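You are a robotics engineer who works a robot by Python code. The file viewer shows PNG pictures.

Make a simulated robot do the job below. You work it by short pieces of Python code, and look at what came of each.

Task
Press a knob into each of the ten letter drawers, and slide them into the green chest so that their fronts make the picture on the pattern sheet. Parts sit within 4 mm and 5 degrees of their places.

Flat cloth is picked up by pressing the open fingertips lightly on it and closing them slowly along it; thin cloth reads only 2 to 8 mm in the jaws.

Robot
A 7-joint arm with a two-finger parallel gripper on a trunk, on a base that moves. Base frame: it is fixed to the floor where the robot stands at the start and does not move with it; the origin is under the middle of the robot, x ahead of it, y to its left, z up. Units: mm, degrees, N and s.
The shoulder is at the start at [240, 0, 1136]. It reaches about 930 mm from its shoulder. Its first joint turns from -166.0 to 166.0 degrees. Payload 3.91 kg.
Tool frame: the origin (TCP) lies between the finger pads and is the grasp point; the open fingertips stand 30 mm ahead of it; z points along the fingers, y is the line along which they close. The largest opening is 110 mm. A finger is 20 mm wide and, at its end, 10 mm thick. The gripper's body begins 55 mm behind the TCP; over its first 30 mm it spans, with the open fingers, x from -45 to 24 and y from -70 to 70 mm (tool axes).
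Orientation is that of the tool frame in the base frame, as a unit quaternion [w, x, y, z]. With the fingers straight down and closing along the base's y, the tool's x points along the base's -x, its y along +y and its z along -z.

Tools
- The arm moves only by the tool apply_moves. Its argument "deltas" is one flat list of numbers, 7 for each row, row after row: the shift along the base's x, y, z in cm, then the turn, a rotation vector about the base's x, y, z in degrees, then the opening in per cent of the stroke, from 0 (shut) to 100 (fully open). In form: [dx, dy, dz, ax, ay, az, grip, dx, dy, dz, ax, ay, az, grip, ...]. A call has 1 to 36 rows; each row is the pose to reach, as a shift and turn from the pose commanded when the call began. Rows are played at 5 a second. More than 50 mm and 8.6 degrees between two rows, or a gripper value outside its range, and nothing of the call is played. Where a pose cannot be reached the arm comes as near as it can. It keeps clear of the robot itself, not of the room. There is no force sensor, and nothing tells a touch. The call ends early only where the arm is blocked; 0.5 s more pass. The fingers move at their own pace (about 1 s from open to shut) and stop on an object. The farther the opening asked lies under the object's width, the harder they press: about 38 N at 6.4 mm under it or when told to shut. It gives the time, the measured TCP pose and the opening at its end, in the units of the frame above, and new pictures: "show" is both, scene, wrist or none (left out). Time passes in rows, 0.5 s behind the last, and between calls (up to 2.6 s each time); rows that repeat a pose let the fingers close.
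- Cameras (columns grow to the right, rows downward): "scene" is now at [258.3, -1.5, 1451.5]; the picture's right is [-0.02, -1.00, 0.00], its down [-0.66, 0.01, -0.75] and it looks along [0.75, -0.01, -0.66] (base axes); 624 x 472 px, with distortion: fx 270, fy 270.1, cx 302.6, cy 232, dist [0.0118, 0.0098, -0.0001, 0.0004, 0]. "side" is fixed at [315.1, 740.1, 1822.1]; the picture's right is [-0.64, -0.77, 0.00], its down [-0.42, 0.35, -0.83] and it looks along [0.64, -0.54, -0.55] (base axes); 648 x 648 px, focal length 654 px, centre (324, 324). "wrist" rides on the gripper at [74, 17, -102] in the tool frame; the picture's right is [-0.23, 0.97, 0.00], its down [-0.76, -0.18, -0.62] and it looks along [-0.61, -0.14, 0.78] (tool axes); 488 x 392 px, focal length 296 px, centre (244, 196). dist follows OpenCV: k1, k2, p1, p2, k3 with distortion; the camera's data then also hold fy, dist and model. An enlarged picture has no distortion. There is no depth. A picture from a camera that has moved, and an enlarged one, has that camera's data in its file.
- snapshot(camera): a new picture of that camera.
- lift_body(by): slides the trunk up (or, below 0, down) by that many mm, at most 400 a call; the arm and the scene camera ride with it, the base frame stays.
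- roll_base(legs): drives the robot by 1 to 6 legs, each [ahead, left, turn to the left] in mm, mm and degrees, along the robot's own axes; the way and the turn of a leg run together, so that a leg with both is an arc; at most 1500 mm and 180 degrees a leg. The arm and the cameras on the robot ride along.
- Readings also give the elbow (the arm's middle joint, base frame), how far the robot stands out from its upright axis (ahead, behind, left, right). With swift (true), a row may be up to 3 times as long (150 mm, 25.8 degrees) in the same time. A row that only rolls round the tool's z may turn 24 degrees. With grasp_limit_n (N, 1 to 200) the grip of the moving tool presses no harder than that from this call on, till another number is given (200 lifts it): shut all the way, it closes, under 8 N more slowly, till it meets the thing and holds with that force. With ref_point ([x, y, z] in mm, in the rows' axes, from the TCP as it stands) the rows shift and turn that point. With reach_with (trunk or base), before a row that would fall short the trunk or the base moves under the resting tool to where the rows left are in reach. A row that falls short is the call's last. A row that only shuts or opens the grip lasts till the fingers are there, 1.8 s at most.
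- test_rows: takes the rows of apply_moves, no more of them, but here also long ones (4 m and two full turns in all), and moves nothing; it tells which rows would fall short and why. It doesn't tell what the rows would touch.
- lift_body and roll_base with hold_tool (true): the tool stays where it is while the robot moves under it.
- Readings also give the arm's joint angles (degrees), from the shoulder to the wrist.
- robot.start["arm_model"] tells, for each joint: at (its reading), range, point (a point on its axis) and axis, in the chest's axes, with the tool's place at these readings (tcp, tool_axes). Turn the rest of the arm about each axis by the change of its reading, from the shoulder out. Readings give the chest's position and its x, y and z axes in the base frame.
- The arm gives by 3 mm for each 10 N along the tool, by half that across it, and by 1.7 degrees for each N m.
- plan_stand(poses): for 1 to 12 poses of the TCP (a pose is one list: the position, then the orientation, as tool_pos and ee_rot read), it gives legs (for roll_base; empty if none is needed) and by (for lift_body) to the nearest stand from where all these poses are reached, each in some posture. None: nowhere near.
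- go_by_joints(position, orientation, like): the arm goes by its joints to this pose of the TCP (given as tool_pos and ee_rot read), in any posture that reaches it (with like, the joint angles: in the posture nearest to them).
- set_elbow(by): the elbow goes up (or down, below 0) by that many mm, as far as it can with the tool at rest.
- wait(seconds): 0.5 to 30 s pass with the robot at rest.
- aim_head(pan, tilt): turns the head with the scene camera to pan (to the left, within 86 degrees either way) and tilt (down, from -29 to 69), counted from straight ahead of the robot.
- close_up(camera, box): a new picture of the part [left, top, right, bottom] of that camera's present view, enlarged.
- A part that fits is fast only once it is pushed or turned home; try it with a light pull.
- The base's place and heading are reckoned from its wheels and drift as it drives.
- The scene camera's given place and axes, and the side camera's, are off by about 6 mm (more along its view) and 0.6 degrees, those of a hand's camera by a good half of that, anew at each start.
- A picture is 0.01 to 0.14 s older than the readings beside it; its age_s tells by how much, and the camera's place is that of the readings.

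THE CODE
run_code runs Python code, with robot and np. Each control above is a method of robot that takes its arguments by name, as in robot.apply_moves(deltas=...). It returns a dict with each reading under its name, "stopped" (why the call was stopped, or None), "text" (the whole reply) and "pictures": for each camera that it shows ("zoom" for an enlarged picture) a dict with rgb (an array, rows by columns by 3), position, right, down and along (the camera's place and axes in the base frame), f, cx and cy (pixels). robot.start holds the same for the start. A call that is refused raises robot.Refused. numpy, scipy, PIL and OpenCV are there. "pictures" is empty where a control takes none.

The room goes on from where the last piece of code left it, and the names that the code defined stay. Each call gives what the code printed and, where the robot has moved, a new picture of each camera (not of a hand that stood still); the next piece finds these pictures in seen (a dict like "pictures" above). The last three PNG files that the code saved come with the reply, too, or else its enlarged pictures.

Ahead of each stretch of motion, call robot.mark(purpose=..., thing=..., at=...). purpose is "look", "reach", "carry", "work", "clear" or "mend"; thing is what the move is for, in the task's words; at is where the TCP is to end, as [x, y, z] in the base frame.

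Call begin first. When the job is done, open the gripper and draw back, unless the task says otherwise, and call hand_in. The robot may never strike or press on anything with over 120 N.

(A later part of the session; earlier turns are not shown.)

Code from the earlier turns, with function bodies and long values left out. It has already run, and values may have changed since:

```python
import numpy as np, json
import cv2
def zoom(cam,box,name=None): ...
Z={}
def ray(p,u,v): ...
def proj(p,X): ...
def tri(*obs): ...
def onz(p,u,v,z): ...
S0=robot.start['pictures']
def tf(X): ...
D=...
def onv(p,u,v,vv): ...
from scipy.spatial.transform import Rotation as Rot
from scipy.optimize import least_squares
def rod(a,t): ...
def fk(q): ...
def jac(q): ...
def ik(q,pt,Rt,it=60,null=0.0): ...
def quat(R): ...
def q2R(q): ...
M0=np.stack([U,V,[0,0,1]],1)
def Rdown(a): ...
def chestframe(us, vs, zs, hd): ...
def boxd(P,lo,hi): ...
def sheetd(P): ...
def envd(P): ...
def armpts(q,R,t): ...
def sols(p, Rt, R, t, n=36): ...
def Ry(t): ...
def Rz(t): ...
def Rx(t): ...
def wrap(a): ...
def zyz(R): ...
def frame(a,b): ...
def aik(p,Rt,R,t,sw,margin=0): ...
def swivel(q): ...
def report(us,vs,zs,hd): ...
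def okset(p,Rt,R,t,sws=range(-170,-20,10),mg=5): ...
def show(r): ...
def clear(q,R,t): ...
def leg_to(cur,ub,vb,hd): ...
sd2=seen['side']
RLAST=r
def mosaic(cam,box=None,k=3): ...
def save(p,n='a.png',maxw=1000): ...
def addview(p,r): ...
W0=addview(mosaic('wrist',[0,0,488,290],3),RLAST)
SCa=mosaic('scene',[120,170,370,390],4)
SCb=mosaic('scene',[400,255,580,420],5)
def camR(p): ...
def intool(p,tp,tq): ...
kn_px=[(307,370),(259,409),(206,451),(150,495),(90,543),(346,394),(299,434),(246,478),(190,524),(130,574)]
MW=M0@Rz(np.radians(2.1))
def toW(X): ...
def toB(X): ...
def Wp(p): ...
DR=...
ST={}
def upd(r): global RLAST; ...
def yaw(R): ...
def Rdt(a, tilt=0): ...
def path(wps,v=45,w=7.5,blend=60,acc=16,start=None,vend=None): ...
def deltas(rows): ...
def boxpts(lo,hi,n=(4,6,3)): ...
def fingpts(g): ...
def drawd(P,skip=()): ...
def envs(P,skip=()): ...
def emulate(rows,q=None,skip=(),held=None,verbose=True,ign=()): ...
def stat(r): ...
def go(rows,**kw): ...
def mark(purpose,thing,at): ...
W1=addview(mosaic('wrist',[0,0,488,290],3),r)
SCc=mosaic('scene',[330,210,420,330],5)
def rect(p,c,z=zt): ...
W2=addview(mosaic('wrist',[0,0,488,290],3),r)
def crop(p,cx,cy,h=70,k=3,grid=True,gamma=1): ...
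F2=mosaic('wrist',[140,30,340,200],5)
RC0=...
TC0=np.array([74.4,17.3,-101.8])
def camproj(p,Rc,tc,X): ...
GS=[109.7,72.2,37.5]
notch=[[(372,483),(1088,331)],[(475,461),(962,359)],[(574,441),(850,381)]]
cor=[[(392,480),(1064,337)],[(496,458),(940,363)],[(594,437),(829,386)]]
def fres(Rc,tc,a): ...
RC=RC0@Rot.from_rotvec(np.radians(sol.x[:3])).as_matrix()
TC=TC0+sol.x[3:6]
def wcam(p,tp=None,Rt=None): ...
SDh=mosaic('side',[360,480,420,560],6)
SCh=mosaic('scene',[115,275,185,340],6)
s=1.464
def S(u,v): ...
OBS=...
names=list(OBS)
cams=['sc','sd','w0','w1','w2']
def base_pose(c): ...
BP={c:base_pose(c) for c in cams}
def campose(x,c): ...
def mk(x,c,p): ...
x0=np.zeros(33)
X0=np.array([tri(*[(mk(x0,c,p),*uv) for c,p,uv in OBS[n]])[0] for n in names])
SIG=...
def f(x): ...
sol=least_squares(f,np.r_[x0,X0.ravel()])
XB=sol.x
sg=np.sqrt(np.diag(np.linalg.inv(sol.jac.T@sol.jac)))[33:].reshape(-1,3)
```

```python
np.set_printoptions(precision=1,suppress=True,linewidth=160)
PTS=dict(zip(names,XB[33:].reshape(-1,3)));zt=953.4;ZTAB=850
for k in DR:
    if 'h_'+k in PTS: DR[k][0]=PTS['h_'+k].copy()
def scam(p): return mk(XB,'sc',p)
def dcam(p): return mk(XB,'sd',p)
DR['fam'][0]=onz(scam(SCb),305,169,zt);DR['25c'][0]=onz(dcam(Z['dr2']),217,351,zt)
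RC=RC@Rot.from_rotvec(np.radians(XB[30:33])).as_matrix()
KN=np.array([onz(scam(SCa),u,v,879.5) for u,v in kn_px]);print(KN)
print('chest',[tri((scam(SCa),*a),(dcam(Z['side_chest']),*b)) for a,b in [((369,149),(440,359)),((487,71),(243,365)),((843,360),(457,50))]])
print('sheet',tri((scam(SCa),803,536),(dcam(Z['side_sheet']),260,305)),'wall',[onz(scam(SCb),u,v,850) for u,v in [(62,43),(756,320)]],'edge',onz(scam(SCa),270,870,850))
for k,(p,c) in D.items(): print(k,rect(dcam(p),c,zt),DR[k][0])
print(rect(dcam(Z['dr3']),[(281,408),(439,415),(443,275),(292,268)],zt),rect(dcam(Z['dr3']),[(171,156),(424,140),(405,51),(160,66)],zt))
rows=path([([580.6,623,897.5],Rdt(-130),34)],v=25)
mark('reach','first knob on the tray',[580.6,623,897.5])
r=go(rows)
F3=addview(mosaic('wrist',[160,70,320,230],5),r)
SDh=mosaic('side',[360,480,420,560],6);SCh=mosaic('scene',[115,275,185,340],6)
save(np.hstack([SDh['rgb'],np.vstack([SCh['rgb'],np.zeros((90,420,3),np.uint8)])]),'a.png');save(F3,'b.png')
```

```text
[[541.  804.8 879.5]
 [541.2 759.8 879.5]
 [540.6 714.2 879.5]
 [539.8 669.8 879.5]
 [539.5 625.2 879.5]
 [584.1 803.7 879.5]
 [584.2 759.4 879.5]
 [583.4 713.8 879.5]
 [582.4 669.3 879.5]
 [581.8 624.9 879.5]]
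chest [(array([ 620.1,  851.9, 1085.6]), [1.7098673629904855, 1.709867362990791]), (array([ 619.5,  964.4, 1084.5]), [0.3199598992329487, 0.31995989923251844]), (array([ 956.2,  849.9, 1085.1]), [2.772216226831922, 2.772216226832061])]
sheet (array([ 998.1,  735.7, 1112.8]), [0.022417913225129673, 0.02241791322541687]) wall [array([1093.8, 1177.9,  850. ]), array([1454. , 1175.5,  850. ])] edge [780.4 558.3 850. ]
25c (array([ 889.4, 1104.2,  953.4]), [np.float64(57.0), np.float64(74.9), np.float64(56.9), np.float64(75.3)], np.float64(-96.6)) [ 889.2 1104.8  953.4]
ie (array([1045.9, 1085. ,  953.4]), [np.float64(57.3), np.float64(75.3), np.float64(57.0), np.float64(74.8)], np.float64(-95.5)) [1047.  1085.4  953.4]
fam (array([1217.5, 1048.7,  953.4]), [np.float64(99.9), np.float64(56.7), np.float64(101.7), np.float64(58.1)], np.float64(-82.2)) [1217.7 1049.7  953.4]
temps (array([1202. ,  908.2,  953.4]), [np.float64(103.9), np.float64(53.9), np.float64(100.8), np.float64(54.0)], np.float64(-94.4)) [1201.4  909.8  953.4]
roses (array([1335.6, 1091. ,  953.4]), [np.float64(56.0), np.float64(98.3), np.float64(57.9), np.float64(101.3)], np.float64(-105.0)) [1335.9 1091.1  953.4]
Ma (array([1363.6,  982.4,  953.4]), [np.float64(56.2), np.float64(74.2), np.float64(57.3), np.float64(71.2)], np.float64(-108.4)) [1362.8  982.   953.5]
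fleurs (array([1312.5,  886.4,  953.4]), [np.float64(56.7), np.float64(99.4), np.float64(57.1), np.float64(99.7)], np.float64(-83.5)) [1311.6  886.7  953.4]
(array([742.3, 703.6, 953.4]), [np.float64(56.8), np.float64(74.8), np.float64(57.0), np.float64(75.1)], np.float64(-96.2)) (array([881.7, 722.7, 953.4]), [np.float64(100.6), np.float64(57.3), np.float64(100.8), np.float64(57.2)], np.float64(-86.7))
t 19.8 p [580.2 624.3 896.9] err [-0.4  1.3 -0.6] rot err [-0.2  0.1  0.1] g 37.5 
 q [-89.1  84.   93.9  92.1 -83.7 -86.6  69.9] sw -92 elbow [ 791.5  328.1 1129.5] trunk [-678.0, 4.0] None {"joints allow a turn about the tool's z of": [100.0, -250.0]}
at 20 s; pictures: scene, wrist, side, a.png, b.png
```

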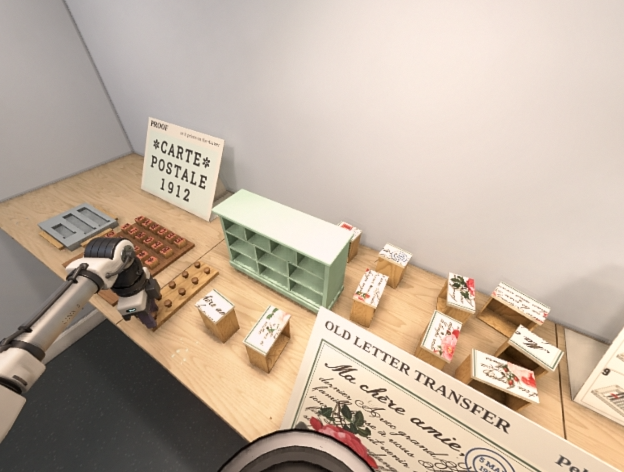

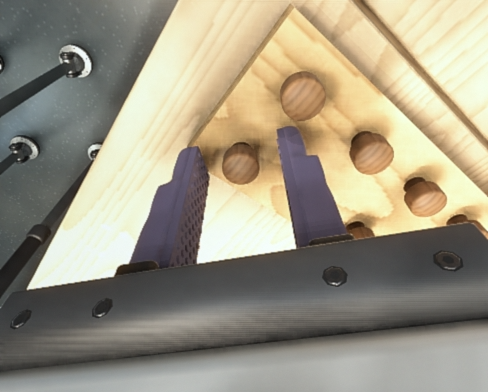

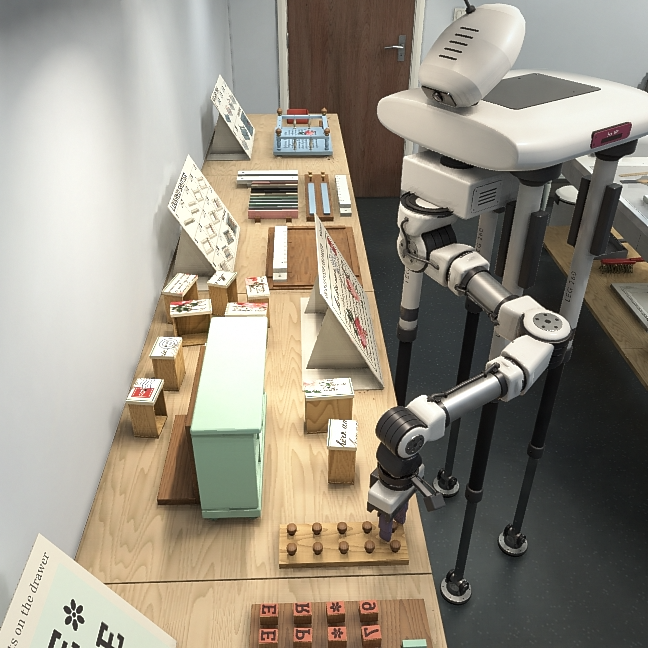

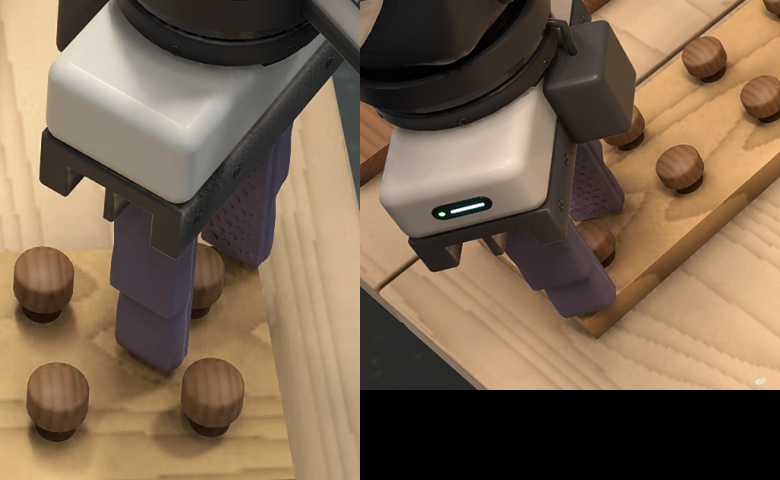

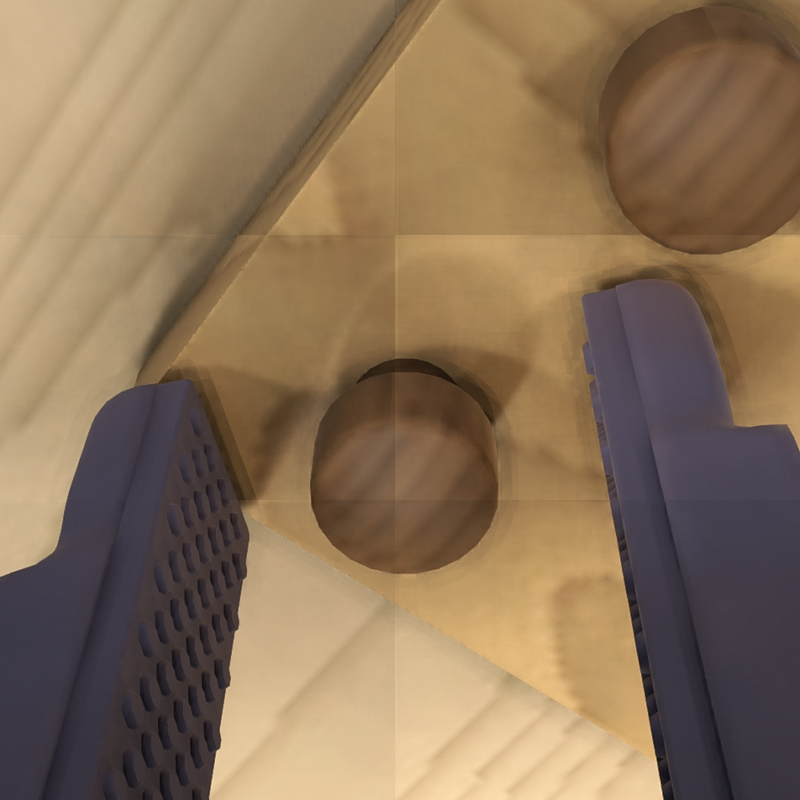

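```python
from scipy.ndimage import map_coordinates,gaussian_filter
AN=np.linspace(0,2*np.pi,72,endpoint=False);DIRS=np.stack([np.cos(AN),np.sin(AN)],1)
def circ(c,Rk,r,h): return c+np.stack([r*np.cos(AN),r*np.sin(AN),0*AN+h],1)@Rk.T
def headpts(p,c,Rk,prof): return proj(p,np.concatenate([circ(c,Rk,r,h) for r,h in prof]))
def hulldist(E,Q): return (E@DIRS.T-(Q@DIRS.T).max(0)).max(1)
def samp(img,P): return np.stack([map_coordinates(img[...,k],[P[...,1]-0.5,P[...,0]-0.5],order=1,mode='nearest') for k in range(img.shape[2])],-1)
def logimg(p):
    if 'L' not in p: p['L']=gaussian_filter(np.log(p['rgb'].astype(np.float32)+12),(0.8,0.8,0))
    return p['L']
def edges(p,P,N,rng,sign=0,along=2):
    t=np.arange(-rng,rng+0.01,0.5);Tn=np.stack([-N[:,1],N[:,0]],1)
    v=np.mean([samp(logimg(p),P[:,None]+a*Tn[:,None]+t[None,:,None]*N[:,None]) for a in np.linspace(-along,along,3)],0)
    d=v[:,2:]-v[:,:-2];g=np.linalg.norm(d,axis=2) if sign==0 else sign*d.mean(2)*1.7
    i=np.clip((g*np.exp(-0.5*(t[1:-1]/rng)**2)).argmax(1),1,g.shape[1]-2);k=np.arange(len(P));a,b,c=g[k,i-1],g[k,i],g[k,i+1]
    o=t[1:-1][i]+0.5*np.clip(0.5*(a-c)/np.minimum(a-2*b+c,-1e-6),-1,1)
    return P+o[:,None]*N,b
def outline(Q,n=60):
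    H=cv2.convexHull(Q.astype(np.float32))[:,0].astype(float);H=np.r_[H,H[:1]];s=np.r_[0,np.cumsum(np.linalg.norm(np.diff(H,axis=0),axis=1))]
    t=np.linspace(0,s[-1],n,endpoint=False);P=np.stack([np.interp(t,s,H[:,0]),np.interp(t,s,H[:,1])],1)
    Tn=np.roll(P,-1,0)-np.roll(P,1,0);N=np.stack([Tn[:,1],-Tn[:,0]],1);N/=np.linalg.norm(N,axis=1)[:,None]
    if ((P-P.mean(0))*N).sum()<0:N=-N
    return P,N
def draw(p,sets,box=None,k=1):
    im=p['rgb'].copy()
    if k!=1: im=cv2.resize(im,None,fx=k,fy=k,interpolation=cv2.INTER_CUBIC)
    for P,col in sets:
        for u,v in P:
            if abs(u)<1e4 and abs(v)<1e4: cv2.circle(im,(int((u*k-0.5)*8),int((v*k-0.5)*8)),7,col,-1,cv2.LINE_AA,3)
    if box is not None: im=im[max(0,int(box[1]*k)):int(box[3]*k),max(0,int(box[0]*k)):int(box[2]*k)]
    return im
F3b=addview(mosaic('wrist',[210,60,470,230],5),RLAST)
save(F3b,'a.png',1300)
```

```text
at 20 s; pictures: a.png
```

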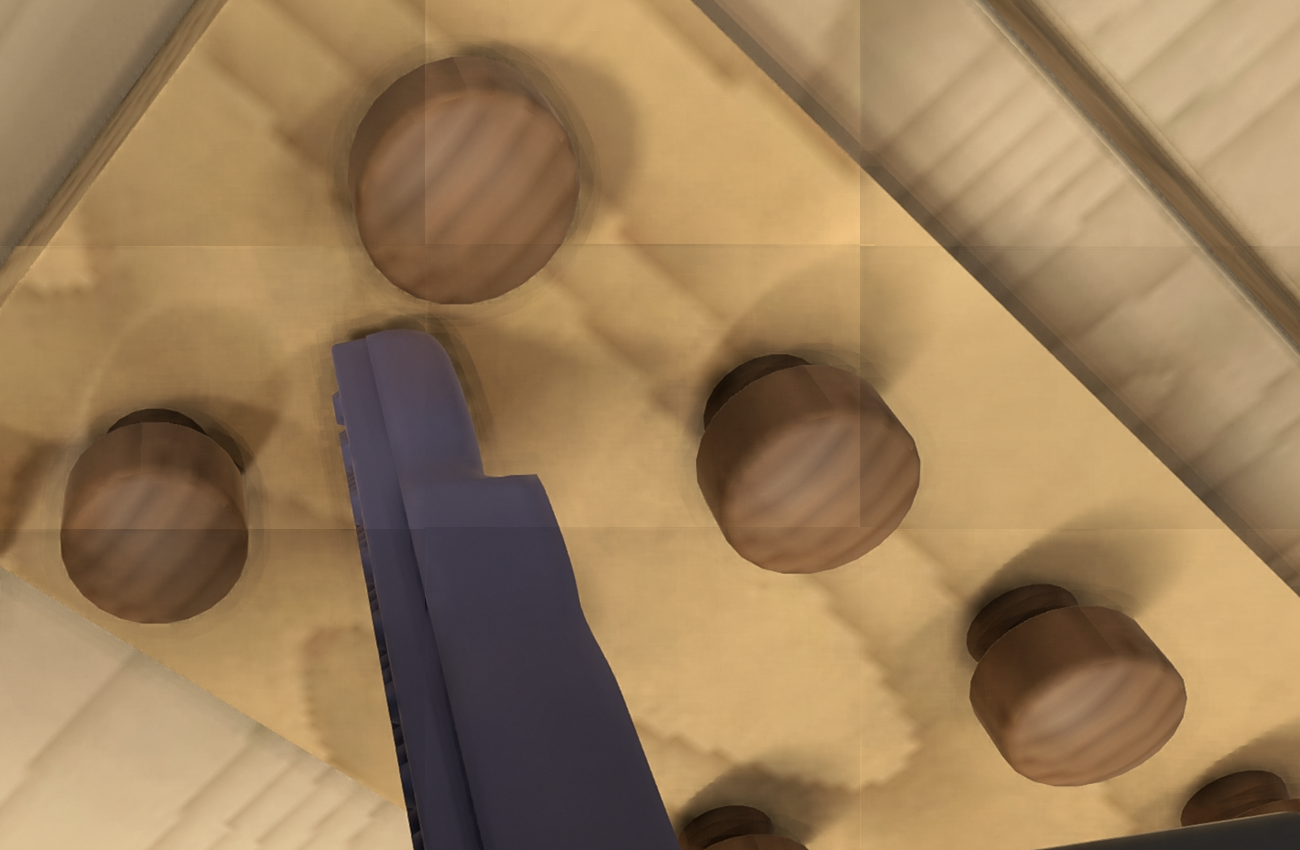

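```python
np.set_printoptions(precision=2,suppress=True,linewidth=160)
I3=np.eye(3)
cF=wcam(F3b,ST['cp']+[0.3,1.1,-0.5],ST['cRot']);cW=wcam(W2,np.array([581,622,945])+[0.3,1.1,-0.5],ST['cRot'])
ids=[9,4,3,2,1,0]
x=np.r_[KN[ids,:2].ravel(),862, 8.8,8,9,15,7.5,17.2,6.7]
use=[(cF,0),(cF,1),(cF,2),(cF,3),(cW,0),(cW,1),(cW,2),(cW,3),(cW,4)]
def prof_(x): return [(x[13],x[14]),(x[15],x[16]),(x[17],x[18]),(4,x[18]+0.7)]
def cen_(x,i): return np.r_[x[2*i:2*i+2],x[12]]
for it,rng in enumerate([16,8,4,3]):
    EE=[]
    for p,i in use:
        c=cen_(x,i);P,N=outline(headpts(p,c,I3,prof_(x)));Qn=headpts(p,c,I3,[(x[19],0),(x[19],1.5)])
        ok=hulldist(P,Qn)>3;E,g=edges(p,P[ok],N[ok],rng*p['f']/1480+1,sign=1)
        P,N=outline(Qn,40);ok=hulldist(P,headpts(p,c,I3,prof_(x)))>5;E2=edges(p,P[ok],N[ok],rng*p['f']/1480+1,sign=1)[0] if ok.any() else np.zeros((0,2))
        EE.append((E,E2))
    def f(x):
        r=[]
        for (p,i),(E,E2) in zip(use,EE):
            c=cen_(x,i);r+=[hulldist(E,headpts(p,c,I3,prof_(x))),hulldist(E2,headpts(p,c,I3,[(x[19],0),(x[19],1.5)]))]
        return np.r_[np.concatenate(r),(x[13:]-[8.8,8,9,15,7.5,17.2,6.7])/1.0,(x[10:12]-KN[0,:2])]
    sol=least_squares(f,x,loss='soft_l1',f_scale=0.7);x=sol.x;print(x[12:],np.median(np.abs(sol.fun)))
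print(x[:10].reshape(-1,2)); PROF=prof_(x);RCOL=x[19];ZTRAY=x[12];xk=x.copy()
print('in tool',ST['cRot'].T@(cen_(x,0)-(ST['cp']+[0.3,1.1,-0.5])))
sets=[]
for (p,i),(E,E2) in zip(use[:4],EE): sets+=[(E,(0,255,0)),(E2,(0,255,255)),(outline(headpts(p,cen_(x,i),I3,PROF),30)[0],(255,0,0))]
save(draw(cF,sets),'a.png',1300)
```

```text
[861.6    9.     8.34   8.95  16.44   8.87  16.69   5.99] 0.9517549731328447
[862.41   8.88   8.14   8.93  16.2    8.59  17.04   5.93] 0.563478534383421
[862.44   8.88   8.15   8.93  16.2    8.58  17.03   5.93] 0.5301988479981219
[862.41   8.88   8.16   8.93  16.2    8.58  17.04   5.93] 0.5181042429628633
[[582.19 624.72]
 [540.13 625.34]
 [540.77 670.5 ]
 [541.38 715.75]
 [541.53 761.33]]
in tool [-1.3  -0.59 34.59]
at 20 s; pictures: a.png
```

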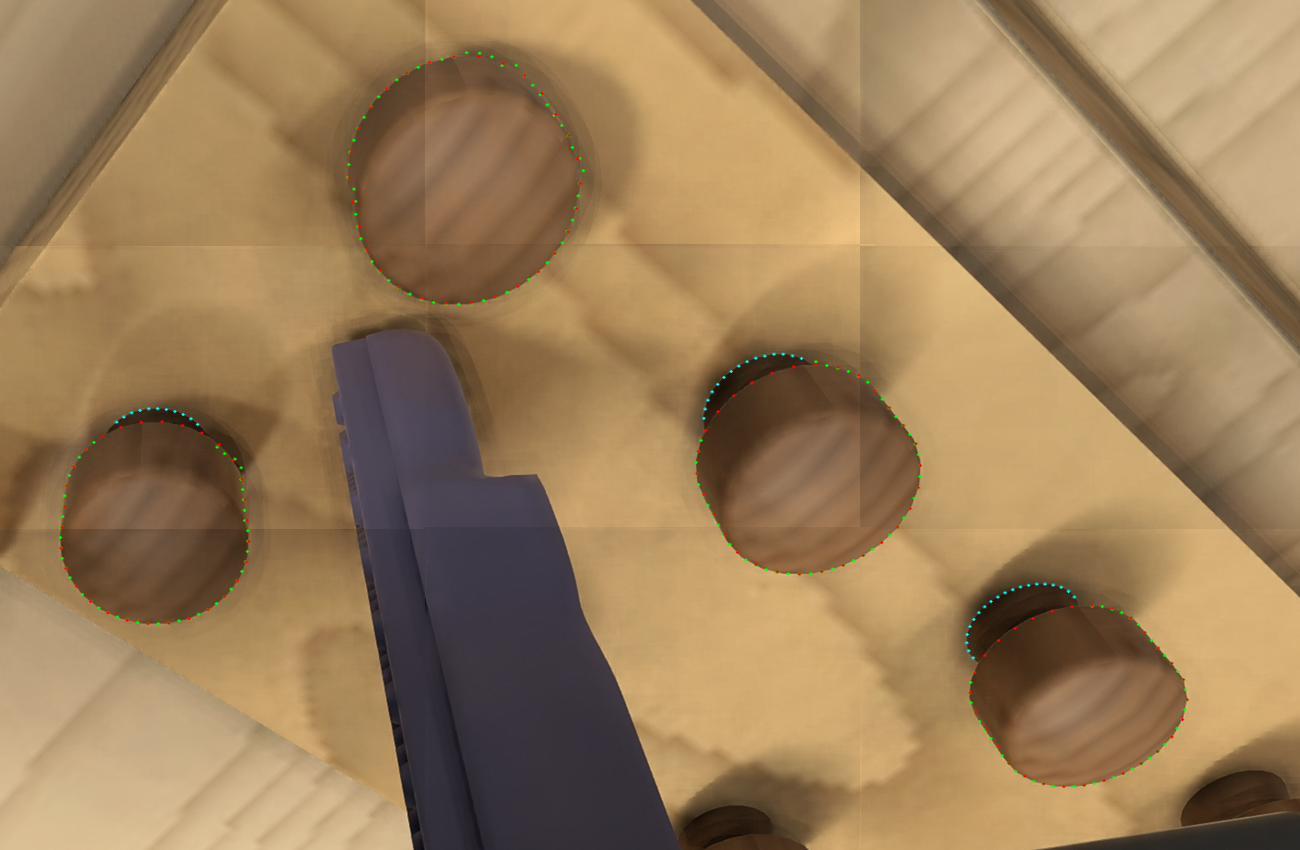

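```python
np.set_printoptions(precision=1,suppress=True,linewidth=160)
def sheetd(P):
    a=np.array([588,851.]);b=np.array([736,1115.]);w=P[...,1:]-a;t=np.clip(w@(b-a)/((b-a)@(b-a)),0,1)
    d=np.linalg.norm(w-t[...,None]*(b-a),axis=-1);du=np.maximum(np.maximum(996-P[...,0],P[...,0]-1420),0);return np.hypot(d,du)
def envs(P,skip=()):
    return dict(sheet=np.minimum(sheetd(P),boxd(P,[1080,700,840],[1340,780,1030])),chest=np.minimum(boxd(P,[617,849,840],[958,968,1086]),boxd(P,[665,960,840],[915,990,1056])),table=P[...,2]-850,wall=1176-P[...,1],louvre=boxd(P,[1465,975,840],[1900,1177,1120]),drawers=drawd(P,skip))
for k,a in dict(here=83.8,ecris=3.3,fleurs=-83.5,temps=-4.4,roses=-105,Ma=-108.4,fam=187.8,ie=84.5,pend=2.9).items(): DR[k][1]=a
DR['25c'][1]=-96.6
for k in DR: DR[k][2]=75 if DR[k][2]<90 else 100.6
KN[ids[:5],:2]=xk[:10].reshape(-1,2);KN[0,:2]=KN[1,:2]+(KN[1,:2]-KN[2,:2]);KN[5:9,:2]=KN[0:4,:2]+(KN[9,:2]-KN[4,:2]);KN[:,2]=862.4
p0=ST['cp']+ST['cRot']@[-1.3,-0.5,0];R_=ST['cRot']
mark('reach','first knob on the tray',p0)
r=go([(p0,R_,22),(p0,R_,0)])
G0=addview(mosaic('wrist',[200,115,290,200],5),r)
tgt=DR['here'][0]+[-0.3,-1.1,34.6+35]
rows=path([(p0+[0,0,150],R_,0,70),(tgt+[0,0,22],R_,0,40),(tgt,R_,0)])
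qs,_=emulate(rows)
mark('carry',"knob to the 'hère am' drawer",tgt)
r=go(rows)
H0=addview(mosaic('wrist',[140,20,360,240],4),r);save(H0,'a.png');save(G0,'b.png')
```

```text
t 21.2 p [582.  623.8 898.1] err [0.2 0.1 0.6] rot err [-0.2  0.1  0.1] g 16.1 
 q [-89.1  84.1  93.8  92.3 -83.7 -86.6  69.7] sw -92 elbow [ 789.1  328.9 1128.7] trunk [-683.0, -1.0] None {"joints allow a turn about the tool's z of": [100.0, -250.0]}
10 rows, ik err 0.0 end q [-86.5  93.8  83.  118.4 -96.7 -94.4  41. ] swivel -92 -90 
 min [-89.4  84.6  80.9  92.5 -98.6 -97.   41. ] max [-86.5  95.1  93.1 118.4 -84.4 -87.1  69.9] 
 near: {('fing', 'table'): (26, 0), ('fing', 'drawers'): (21, 9), ('arm', 'self'): (25, 5)}
t 23.7 p [ 741.9  702.2 1022.5] err [-0.1 -0.1 -0.5] rot err [0.1 0.1 0.2] g 16.1 
 q [-86.3  93.2  82.7 118.5 -96.3 -94.9  40.7] sw -91 elbow [ 783.6  346.6 1193.3] trunk [-683.0, -1.0] None {"joints allow a turn about the tool's z of": [130.0, -210.0]}
at 24 s; pictures: scene, wrist, side, a.png, b.png
```

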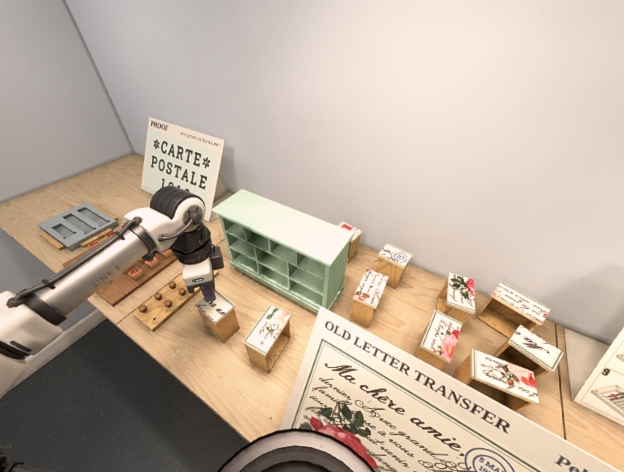

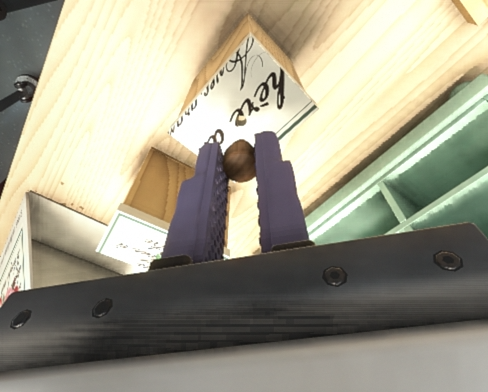

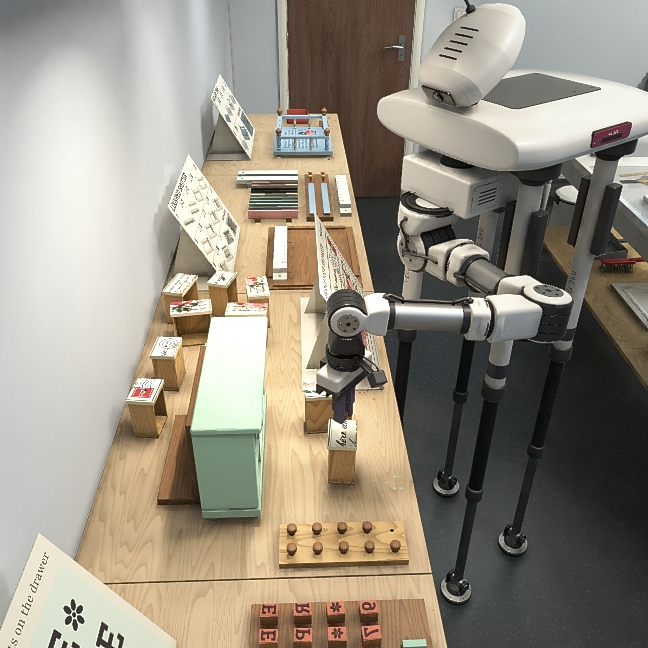

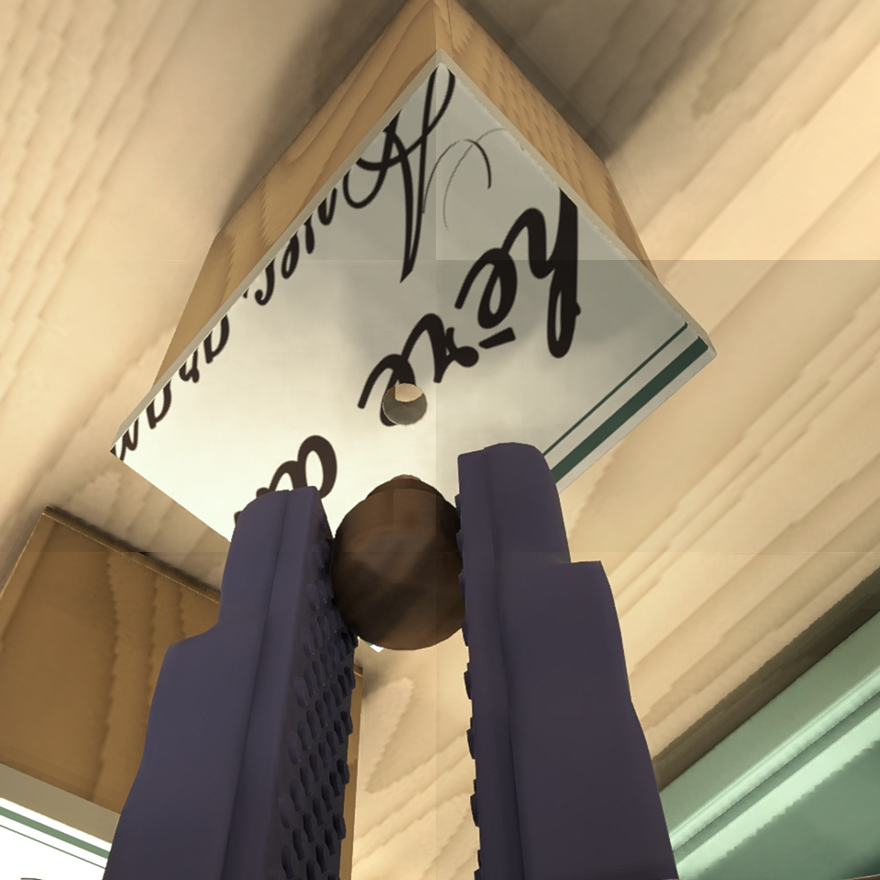

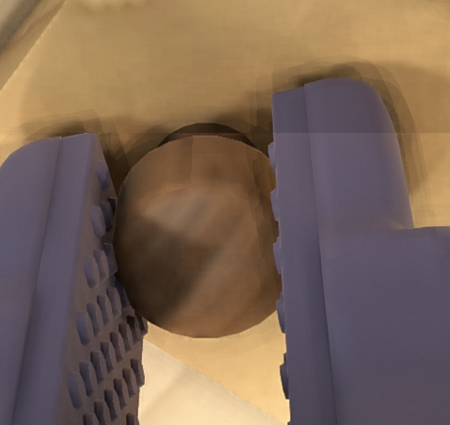

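```python
np.set_printoptions(precision=2,suppress=True,linewidth=160)
def tcam(p):  # camera in the tool frame
    o=dict(p);logimg(p);o['L']=p['L'];o['position']=TC;o['right'],o['down'],o['along']=RC.T;return o
KUP=np.diag([1.,-1,-1])
def fit_knob(c,c0,Rk=KUP,held=True,zsig=0.5,ysig=1.0,rngs=(14,6,3)):
    x=np.array(c0,float);k=c['f']/1480
    for rng in rngs:
        Q=headpts(c,x,Rk,PROF);Qn=headpts(c,x,Rk,[(RCOL,0),(RCOL,1.5)]);P,N=outline(Q,90)
        ok=hulldist(P,Qn)>2*k
        if held: ok&=np.abs(N[:,0])<0.8
        E,g=edges(c,P[ok],N[ok],rng*k+1,sign=1);E=E[g>0.05]
        P,N=outline(Qn,60);ok=hulldist(P,Q)>5*k;E2=edges(c,P[ok],N[ok],rng*k+1,sign=1)[0] if ok.any() else np.zeros((0,2))
        f=lambda x:np.r_[hulldist(E,headpts(c,x,Rk,PROF))/k,0.5*hulldist(E2,headpts(c,x,Rk,[(RCOL,0),(RCOL,1.5)]))/k,(x[2]-c0[2])/zsig,(x[1]-c0[1])/ysig]
        s_=least_squares(f,x,loss='cauchy',f_scale=1.0);x=s_.x
    return x,np.median(np.abs(s_.fun)),[(E,(0,255,0)),(outline(headpts(c,x,Rk,PROF),40)[0],(255,0,0))]
def occluded(c,P,g=18,knob=None,mg=6):
    # pixels of a wrist picture that the fingers, body or knob cover
    t=tcam(c) if 'L' in c else c;bad=np.zeros(len(P),bool);mg=mg*c['f']/1480
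    for s_ in(1,-1):
        for lo,hi in(([-10.5,s_*(g/2),8],[10.5,s_*(g/2+11),30.5]),([-10.5,s_*g/2,-55],[10.5,s_*(g/2+18),10])):
            bad|=hulldist(P,proj(t,boxpts(lo,hi,(2,2,2))))<mg
    bad|=hulldist(P,proj(t,boxpts([-45,-70,-70],[24,70,-55],(2,2,2))))<3*mg
    if knob is not None: bad|=hulldist(P,headpts(t,knob,KUP,PROF+[(RCOL,0),(3.5,-10)]))<mg
    h,w=c['rgb'].shape[:2];return bad|(P[:,0]<8)|(P[:,1]<8)|(P[:,0]>w-8)|(P[:,1]>h-8)
def rectpts(wd,ht,n=40,z=0):
    t=np.linspace(-0.46,0.46,n);o=np.ones(n)
    P=np.concatenate([np.stack([s_*ht/2*o,t*wd,z*o],1) for s_ in(1,-1)]+[np.stack([t*ht,s_*wd/2*o,z*o],1) for s_ in(1,-1)])
    Tn=np.concatenate([np.tile([0,1.,0],(2*n,1)),np.tile([1.,0,0],(2*n,1))]);Nn=np.concatenate([np.tile(v,(n,1)) for v in([1.,0,0],[-1.,0,0],[0,1.,0],[0,-1.,0])])
    return P,Tn,Nn
def lineN(c,P,Tn,Nn):
    a=proj(c,P);t=proj(c,P+0.2*Tn)-a;t/=np.linalg.norm(t,axis=1)[:,None];n=np.stack([t[:,1],-t[:,0]],1)
    n*=np.sign(((proj(c,P+0.2*Nn)-a)*n).sum(1))[:,None];return a,n
for nm,p in(('gripped in tray',G0),('hover',H0)):
    x,e,sets=fit_knob(tcam(p),[0,0,34.6],zsig=0.3);print(nm,x,e,fit_knob(tcam(p),[0,0,34.6],zsig=30)[:2])
KH=x
c=wcam(H0,ST['cp'],ST['cRot']);X=onz(c,405,404,zt);print('hole',X,'knob',ST['cp']+ST['cRot']@KH)
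print(rect(c,[(440,63),(112,453),(378,651),(712,350)],zt))
SDh=mosaic('side',[320,400,366,460],6);SCh=mosaic('scene',[190,275,240,335],6)
save(np.hstack([SDh['rgb'],SCh['rgb'],draw(H0,sets,[260,330,560,690])]),'a.png')
```

```text
gripped in tray [-0.35 -0.34 35.05] 0.251178368084451 (array([-0.48, -0.37, 35.24]), np.float64(0.18366347057933483))
hover [-0.97 -0.5  35.96] 0.18058686199476598 (array([-1.  , -0.5 , 36.01]), np.float64(0.17089418376386625))
hole [742.49 701.95 953.4 ] knob [743.06 702.7  987.04]
(array([742.54, 701.75, 953.4 ]), [np.float64(74.2), np.float64(55.8), np.float64(74.3), np.float64(55.4)], np.float64(-6.1))
at 24 s; pictures: a.png
```

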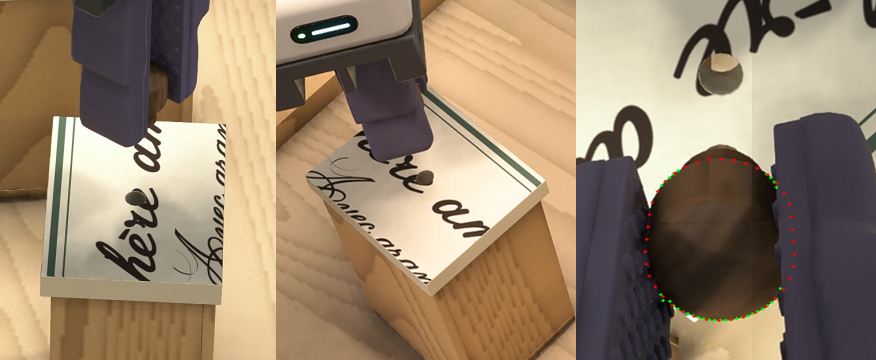

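```python
def fit_rect(c,x0,free=(0,1,2,3),mask=None,rngs=(1.6,0.8,0.5,0.4),coarse=0,sig=None,Rb=None):
    # x = u,v,z,yaw,wd,ht ; c is a camera in the W frame
    x=np.array(x0,float);free=list(free);ppm=c['f']/np.linalg.norm(x[:3]-c['position'])
    def model(x):
        P,Tn,Nn=rectpts(x[4],x[5]);R=Rz(np.radians(x[3]));return lineN(c,P@R.T+x[:3],Tn@R.T,Nn@R.T)
    def vis(a):
        h,w=c['rgb'].shape[:2];ok=(a[:,0]>8)&(a[:,1]>8)&(a[:,0]<w-8)&(a[:,1]<h-8)
        return ok&~mask(a) if mask else ok
    if coarse:
        L=logimg(c);best=(-9,None)
        for du in np.arange(-coarse,coarse+.1,0.5):
            for dv in np.arange(-coarse,coarse+.1,0.5):
                y=x+[du,dv,0,0,0,0];a,n=model(y)
                if best[1] is None: ok=vis(model(x)[0])
                i_,o_=samp(L,(a-0.6*ppm*n)[ok]),samp(L,(a+0.6*ppm*n)[ok]);sc=np.clip((i_-o_)[:,2],-0.3,0.4).mean()
                if sc>best[0]: best=(sc,y)
        x=best[1]
    for rng in rngs:
        a,n=model(x);ok=vis(a);E,g=edges(c,a[ok],n[ok],max(2,rng*ppm),sign=-1);good=g>0.03;idx=np.where(ok)[0][good];E=E[good]
        def f(y):
            z=x.copy();z[free]=y;a,n=model(z);r=((E-a[idx])*n[idx]).sum(1)/ppm/0.1
            return r if sig is None else np.r_[r,(z-x0)/np.array(sig)]
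        s_=least_squares(f,x[free],loss='cauchy',f_scale=1.0);x[free]=s_.x
    return x,float(np.median(np.abs(s_.fun))*0.1),[(E,(0,200,0)),(model(x)[0][::4],(255,0,0))]
ims=[]
for k in ('ie','25c','fam','fleurs','roses'):
    c0=DR[k][0];uv=proj(dcam(sd2),c0)[0];m=mosaic('side',[int(uv[0])-28,int(uv[1])-22,int(uv[0])+28,int(uv[1])+22],6)
    x,e,sets=fit_rect(dcam(m),[*c0,DR[k][1],DR[k][2],56.6],free=(0,1,3,4,5),coarse=2,rngs=(1.2,0.8,0.6));print(k,x,e);ims.append(draw(m,sets))
for k,m in (('here',Z['dr3']),('ecris',Z['dr3'])):
    x,e,sets=fit_rect(dcam(m),[*DR[k][0],DR[k][1],DR[k][2],56.6],free=(0,1,3,4,5),coarse=2,rngs=(1.2,0.8,0.6));print(k,x,e)
for k,m in (('here',SCa),('ecris',SCa),('pend',SCc),('ie',SCc),('fam',SCb),('temps',SCb),('roses',SCb),('Ma',SCb),('fleurs',SCb)):
    x,e,sets=fit_rect(scam(m),[*DR[k][0],DR[k][1],DR[k][2],56.6],free=(0,1,3,4,5),coarse=2,rngs=(1.2,0.8,0.6));print('scene',k,x,e)
for k,m in (('pend',W1),('fleurs',W0),('ie',W1)):
    x,e,sets=fit_rect(wcam(m),[*DR[k][0],DR[k][1],DR[k][2],56.6],free=(0,1,3,4,5),coarse=3,rngs=(1.2,0.8,0.6));print('wrist',k,x,e)
logimg(H0);c=wcam(H0,ST['cp'],ST['cRot'])
x,e,sets=fit_rect(c,[742.5,701.8,zt,83.8,74.2,55.6],free=(0,1,3,4,5),mask=lambda a:occluded(H0,a,knob=KH),rngs=(0.8,0.5,0.4));print('H0',x,e)
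save(np.hstack(ims[:3]),'a.png');save(draw(H0,sets,[80,30,760,680]),'b.png')
```

```text
ie [1045.76 1085.86  953.43   84.32   75.07   55.54] 0.031575444266775325
25c [ 889.33 1104.62  953.4   -97.65   75.     56.83] 0.017830581701296453
fam [1217.08 1048.7   953.4   188.07  100.88   57.17] 0.03893566303617644
fleurs [1311.5   886.53  953.44  -82.65  101.26   56.83] 0.027479520439242178
roses [1335.54 1091.05  953.37 -106.35  101.49   57.13] 0.04996326791824519
here [742.15 703.51 953.4   83.71  75.06  56.76] 0.048486484174877074
ecris [881.58 722.69 953.4    3.63 100.8   57.19] 0.03095779335938353
scene here [742.83 703.13 953.4   83.61  75.12  57.29] 0.032065304189066945
scene ecris [882.26 722.68 953.4    3.71 100.81  56.97] 0.026182710525955034
scene pend [1030.92  945.98  953.44    2.96  101.1    57.14] 0.05250443596303054
scene ie [1046.6  1087.07  953.43   84.33   74.87   54.86] 0.049166701430713805
scene fam [1217.55 1048.7   953.4   188.12  100.9    56.83] 0.023320111859222413
scene temps [1201.21  909.5   953.4    -3.94  101.18   56.65] 0.13940159918284234
scene roses [1335.79 1091.    953.37 -106.34  100.77   57.23] 0.07041341108384928
scene Ma [1362.75  982.05  953.5  -108.92   75.57   56.95] 0.04478999006891467
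scene fleurs [1311.77  886.73  953.44  -82.54  100.48   56.9 ] 0.03913515882431943
wrist pend [1030.08  945.68  953.44    3.    102.11   57.1 ] 0.029325002507015724
wrist fleurs [1312.83  886.93  953.44  -82.66  101.48   56.71] 0.029884326483986264
wrist ie [1045.45 1081.34  953.43   84.27   74.95   57.89] 0.01770398586439205
H0 [742.59 701.83 953.4   83.25  74.67  56.5 ] 0.05133625551649428
at 24 s; pictures: a.png, b.png
```

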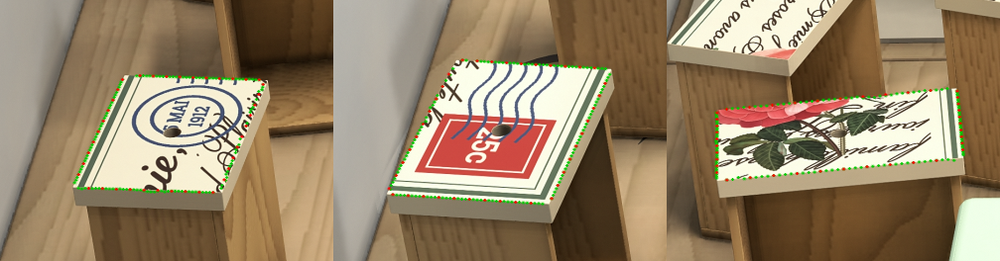

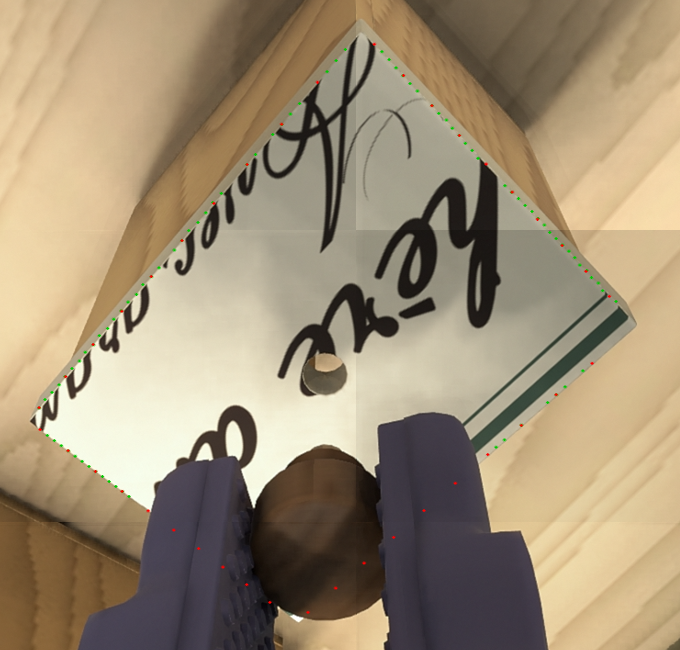

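```python
for k in DR: DR[k][2]=75 if DR[k][2]<90 else 101
for k,a in {'here':83.6,'ecris':3.7,'fleurs':-82.6,'temps':-3.9,'roses':-106.3,'Ma':-108.9,'fam':188.1,'ie':84.3,'pend':3.0,'25c':-97.6}.items(): DR[k][1]=a
def boxedges(c,x,T,n=40):
    P,Tn,Nn=rectpts(x[4],x[5],n);R=Rz(np.radians(x[3]));P=P@R.T+x[:3];Tn=Tn@R.T;Nn=Nn@R.T
    near=((c['position']-P)*Nn).sum(1)>0;P=P-np.outer(near,[0,0,T]);return lineN(c,P,Tn,Nn)
def edgesb(p,P,N,rng,ppm):  # cream -> wood step, by colour
    if 'C' not in p: L=logimg(p);p['C']=(L[...,2]-L[...,0])[...,None]
    q={'L':p['C'],'rgb':p['rgb']};return edges(q,P,N,rng,sign=-1,along=0.5*ppm)
def fit_front(c,x0,free=(0,1,2,3),mask=None,rngs=(2.5,1.2,0.6,0.4),sig=None):
    # x=u,v,z,yaw,wd,ht,T : outline of the front plate
    x=np.array(x0,float);free=list(free);ppm=c['f']/np.linalg.norm(x[:3]-c['position']);h,w=c['rgb'].shape[:2]
    for rng in rngs:
        a,n=boxedges(c,x,x[6]);ok=(a[:,0]>8)&(a[:,1]>8)&(a[:,0]<w-8)&(a[:,1]<h-8)
        if mask: ok&=~mask(a)
        E,g=edgesb(c,a[ok],n[ok],max(2,rng*ppm),ppm);good=g>0.03;idx=np.where(ok)[0][good];E=E[good]
        def f(y):
            z=x.copy();z[free]=y;a,n=boxedges(c,z,z[6]);r=((E-a[idx])*n[idx]).sum(1)/ppm/0.1
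            return r if sig is None else np.r_[r,(z-x0)/np.array(sig)]
        s_=least_squares(f,x[free],loss='cauchy',f_scale=max(1,rng*3));x[free]=s_.x
    return x,float(np.median(np.abs(s_.fun))*0.1),[(E,(0,200,0)),(boxedges(c,x,x[6])[0][::4],(255,0,0))],np.bincount(idx//40,minlength=4)
for k,m,cf in (('here',Z['dr3'],dcam),('25c',Z['dr2'],dcam),('ecris',SCa,scam),('pend',SCc,scam)):
    print(k,fit_front(cf(m),[*DR[k][0],DR[k][1],DR[k][2],57,8],free=(0,1,3,6))[:2])
x,e,sets,cnt=fit_front(c,[742.5,701.8,zt,83.6,75,57,8],mask=lambda a:occluded(H0,a,knob=KH));print(x,e,cnt)
KH=fit_knob(tcam(H0),[0,0,35.0],zsig=0.02)[0];print(KH)
p1=x[:3]-ST['cRot']@KH;print('home pose',p1,'now',ST['cp']);R_=ST['cRot']
assert np.linalg.norm(p1[:2]-ST['cp'][:2])<2
mark('work',"press the knob into the 'hère am' drawer",p1)
r=go(path([(p1+[0,0,20],R_,0,5),(p1+[0,0,3],R_,0)],v=14,acc=8,vend=2.5))
H1=addview(mosaic('wrist',[110,40,390,260],3),r)
c1=wcam(H1,ST['cp'],ST['cRot']);x1,e,sets,cnt=fit_front(c1,x,mask=lambda a:occluded(H1,a,knob=KH));print(x1,e,cnt,fit_knob(tcam(H1),KH,zsig=0.02)[0])
SDh=mosaic('side',[320,400,366,460],6);SCh=mosaic('scene',[190,275,240,335],6)
save(np.hstack([SDh['rgb'],SCh['rgb']]),'a.png');save(draw(H1,sets),'b.png')
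```

```text
here (array([742.31, 703.44, 953.4 ,  83.71,  75.  ,  57.  ,   8.68]), 0.046170654562766505)
25c (array([ 889.5 , 1104.63,  953.4 ,  -97.57,   75.  ,   57.  ,    8.63]), 0.03544143200408103)
ecris (array([882.31, 722.67, 953.4 ,   3.69, 101.  ,  57.  ,   8.31]), 0.03595351331745344)
pend (array([1030.74,  946.09,  953.44,    2.92,  101.  ,   57.  ,    8.5 ]), 0.049157162533158605)
[742.58 702.03 953.06  83.41  75.    57.     8.  ] 0.02357584081778724 [16 40 36 14]
[-0.31 -0.3  35.  ]
home pose [742.15 701.98 988.07] now [ 742.06  702.27 1023.  ]
t 25.1 p [741.86 701.8  991.5 ] err [-0.29 -0.18  0.43] rot err [0.08 0.08 0.22] g 16.1 
 q [-86.7  91.7  86.4 119.2 -93.3 -92.3  40.7] sw -90 elbow [ 780.91  343.72 1178.1 ] trunk [-683.0, -1.0] None {"joints allow a turn about the tool's z of": [130.0, -210.0]}
[742.89 702.3  952.31  83.36  75.    57.     8.  ] 0.016124461688995975 [25 40 40 18] [-0.24 -0.28 35.  ]
at 25 s; pictures: scene, wrist, side, a.png, b.png
```

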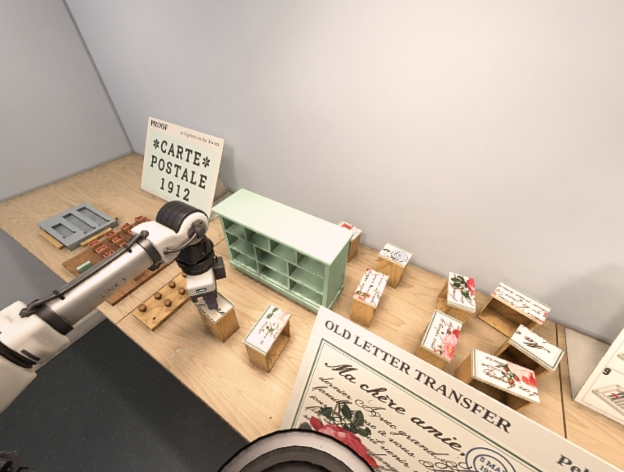

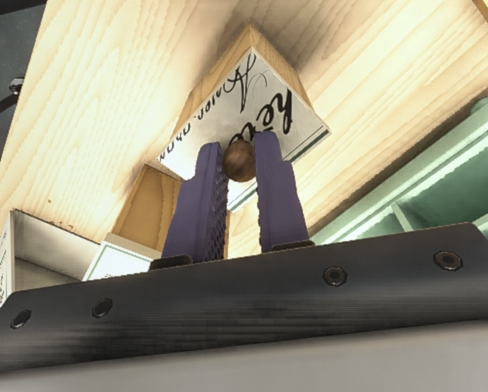

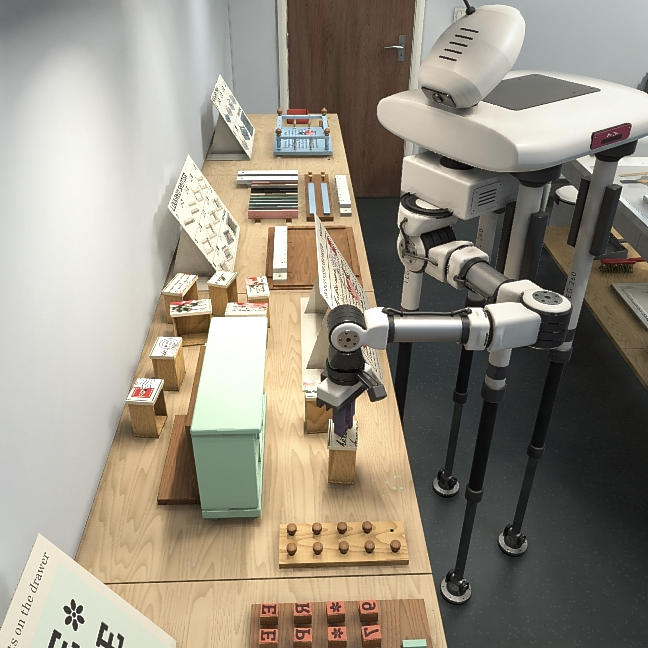

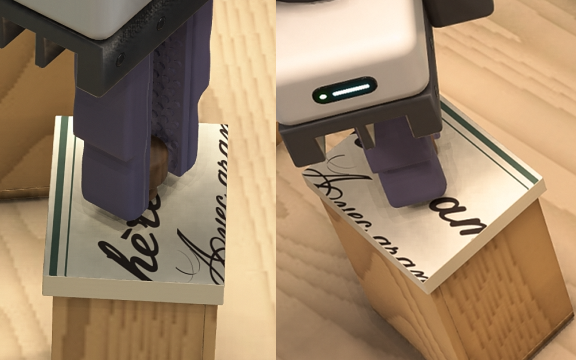

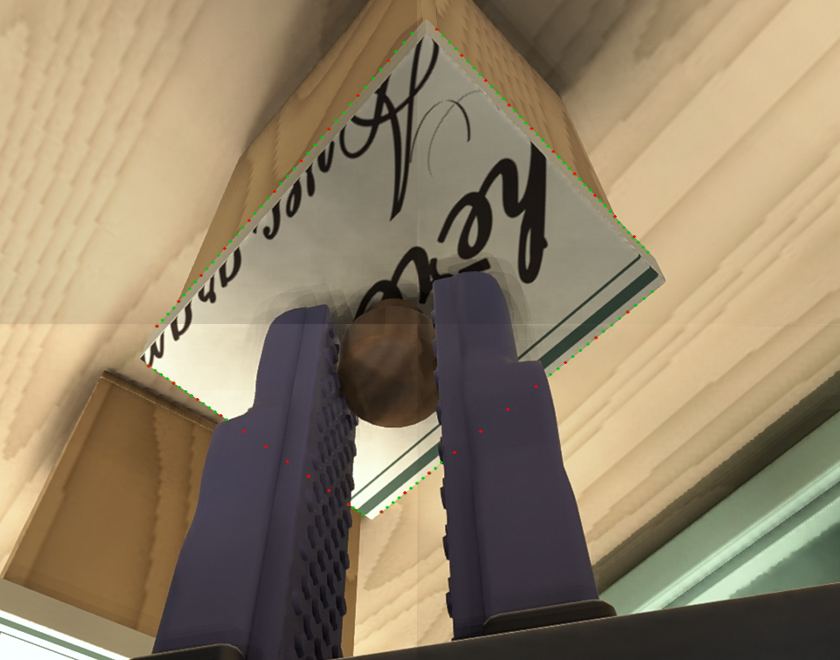

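```python
def seat(k,KH,x0):
    H=addview(mosaic('wrist',[100,20,400,260],3),RLAST);c=wcam(H,ST['p'],ST['cRot'])
    kh=fit_knob(tcam(H),KH,zsig=0.02)[0]
    x,e,sets,cnt=fit_front(c,x0,mask=lambda a:occluded(H,a,knob=kh))
    d=ST['cRot'].T@(x[:3]-ST['p']);print('front in tool',d,'knob',kh,'yaw',round(x[3],2),'res',round(e,3),cnt)
    return H,d,kh,sets
r=go([(p1+[0,0,z],R_,0) for z in (1,-1.5,-4,-6,-7.5,-7.5)])
H2,d,kh,sets=seat('here',KH,x1)
SDh=mosaic('side',[320,400,366,460],6);SCh=mosaic('scene',[190,275,240,335],6)
save(np.hstack([SDh['rgb'],SCh['rgb'],crop(H2,420,420,60,3,False,0.7)]),'a.png')
```

```text
t 26.4 p [742.73 702.66 987.7 ] err [0.58 0.68 7.13] rot err [0.25 0.23 0.22] g 16.0 
 q [-86.6  91.2  86.8 119.2 -92.4 -92.   40.7] sw -91 elbow [ 782.47  342.74 1176.1 ] trunk [-683.0, -1.0] None {"joints allow a turn about the tool's z of": [130.0, -210.0]}
front in tool [-0.36 -0.41 35.24] knob [-0.44 -0.32 35.  ] yaw 83.49 res 0.027 [19 40 40  9]
at 26 s; pictures: scene, wrist, side, a.png
```

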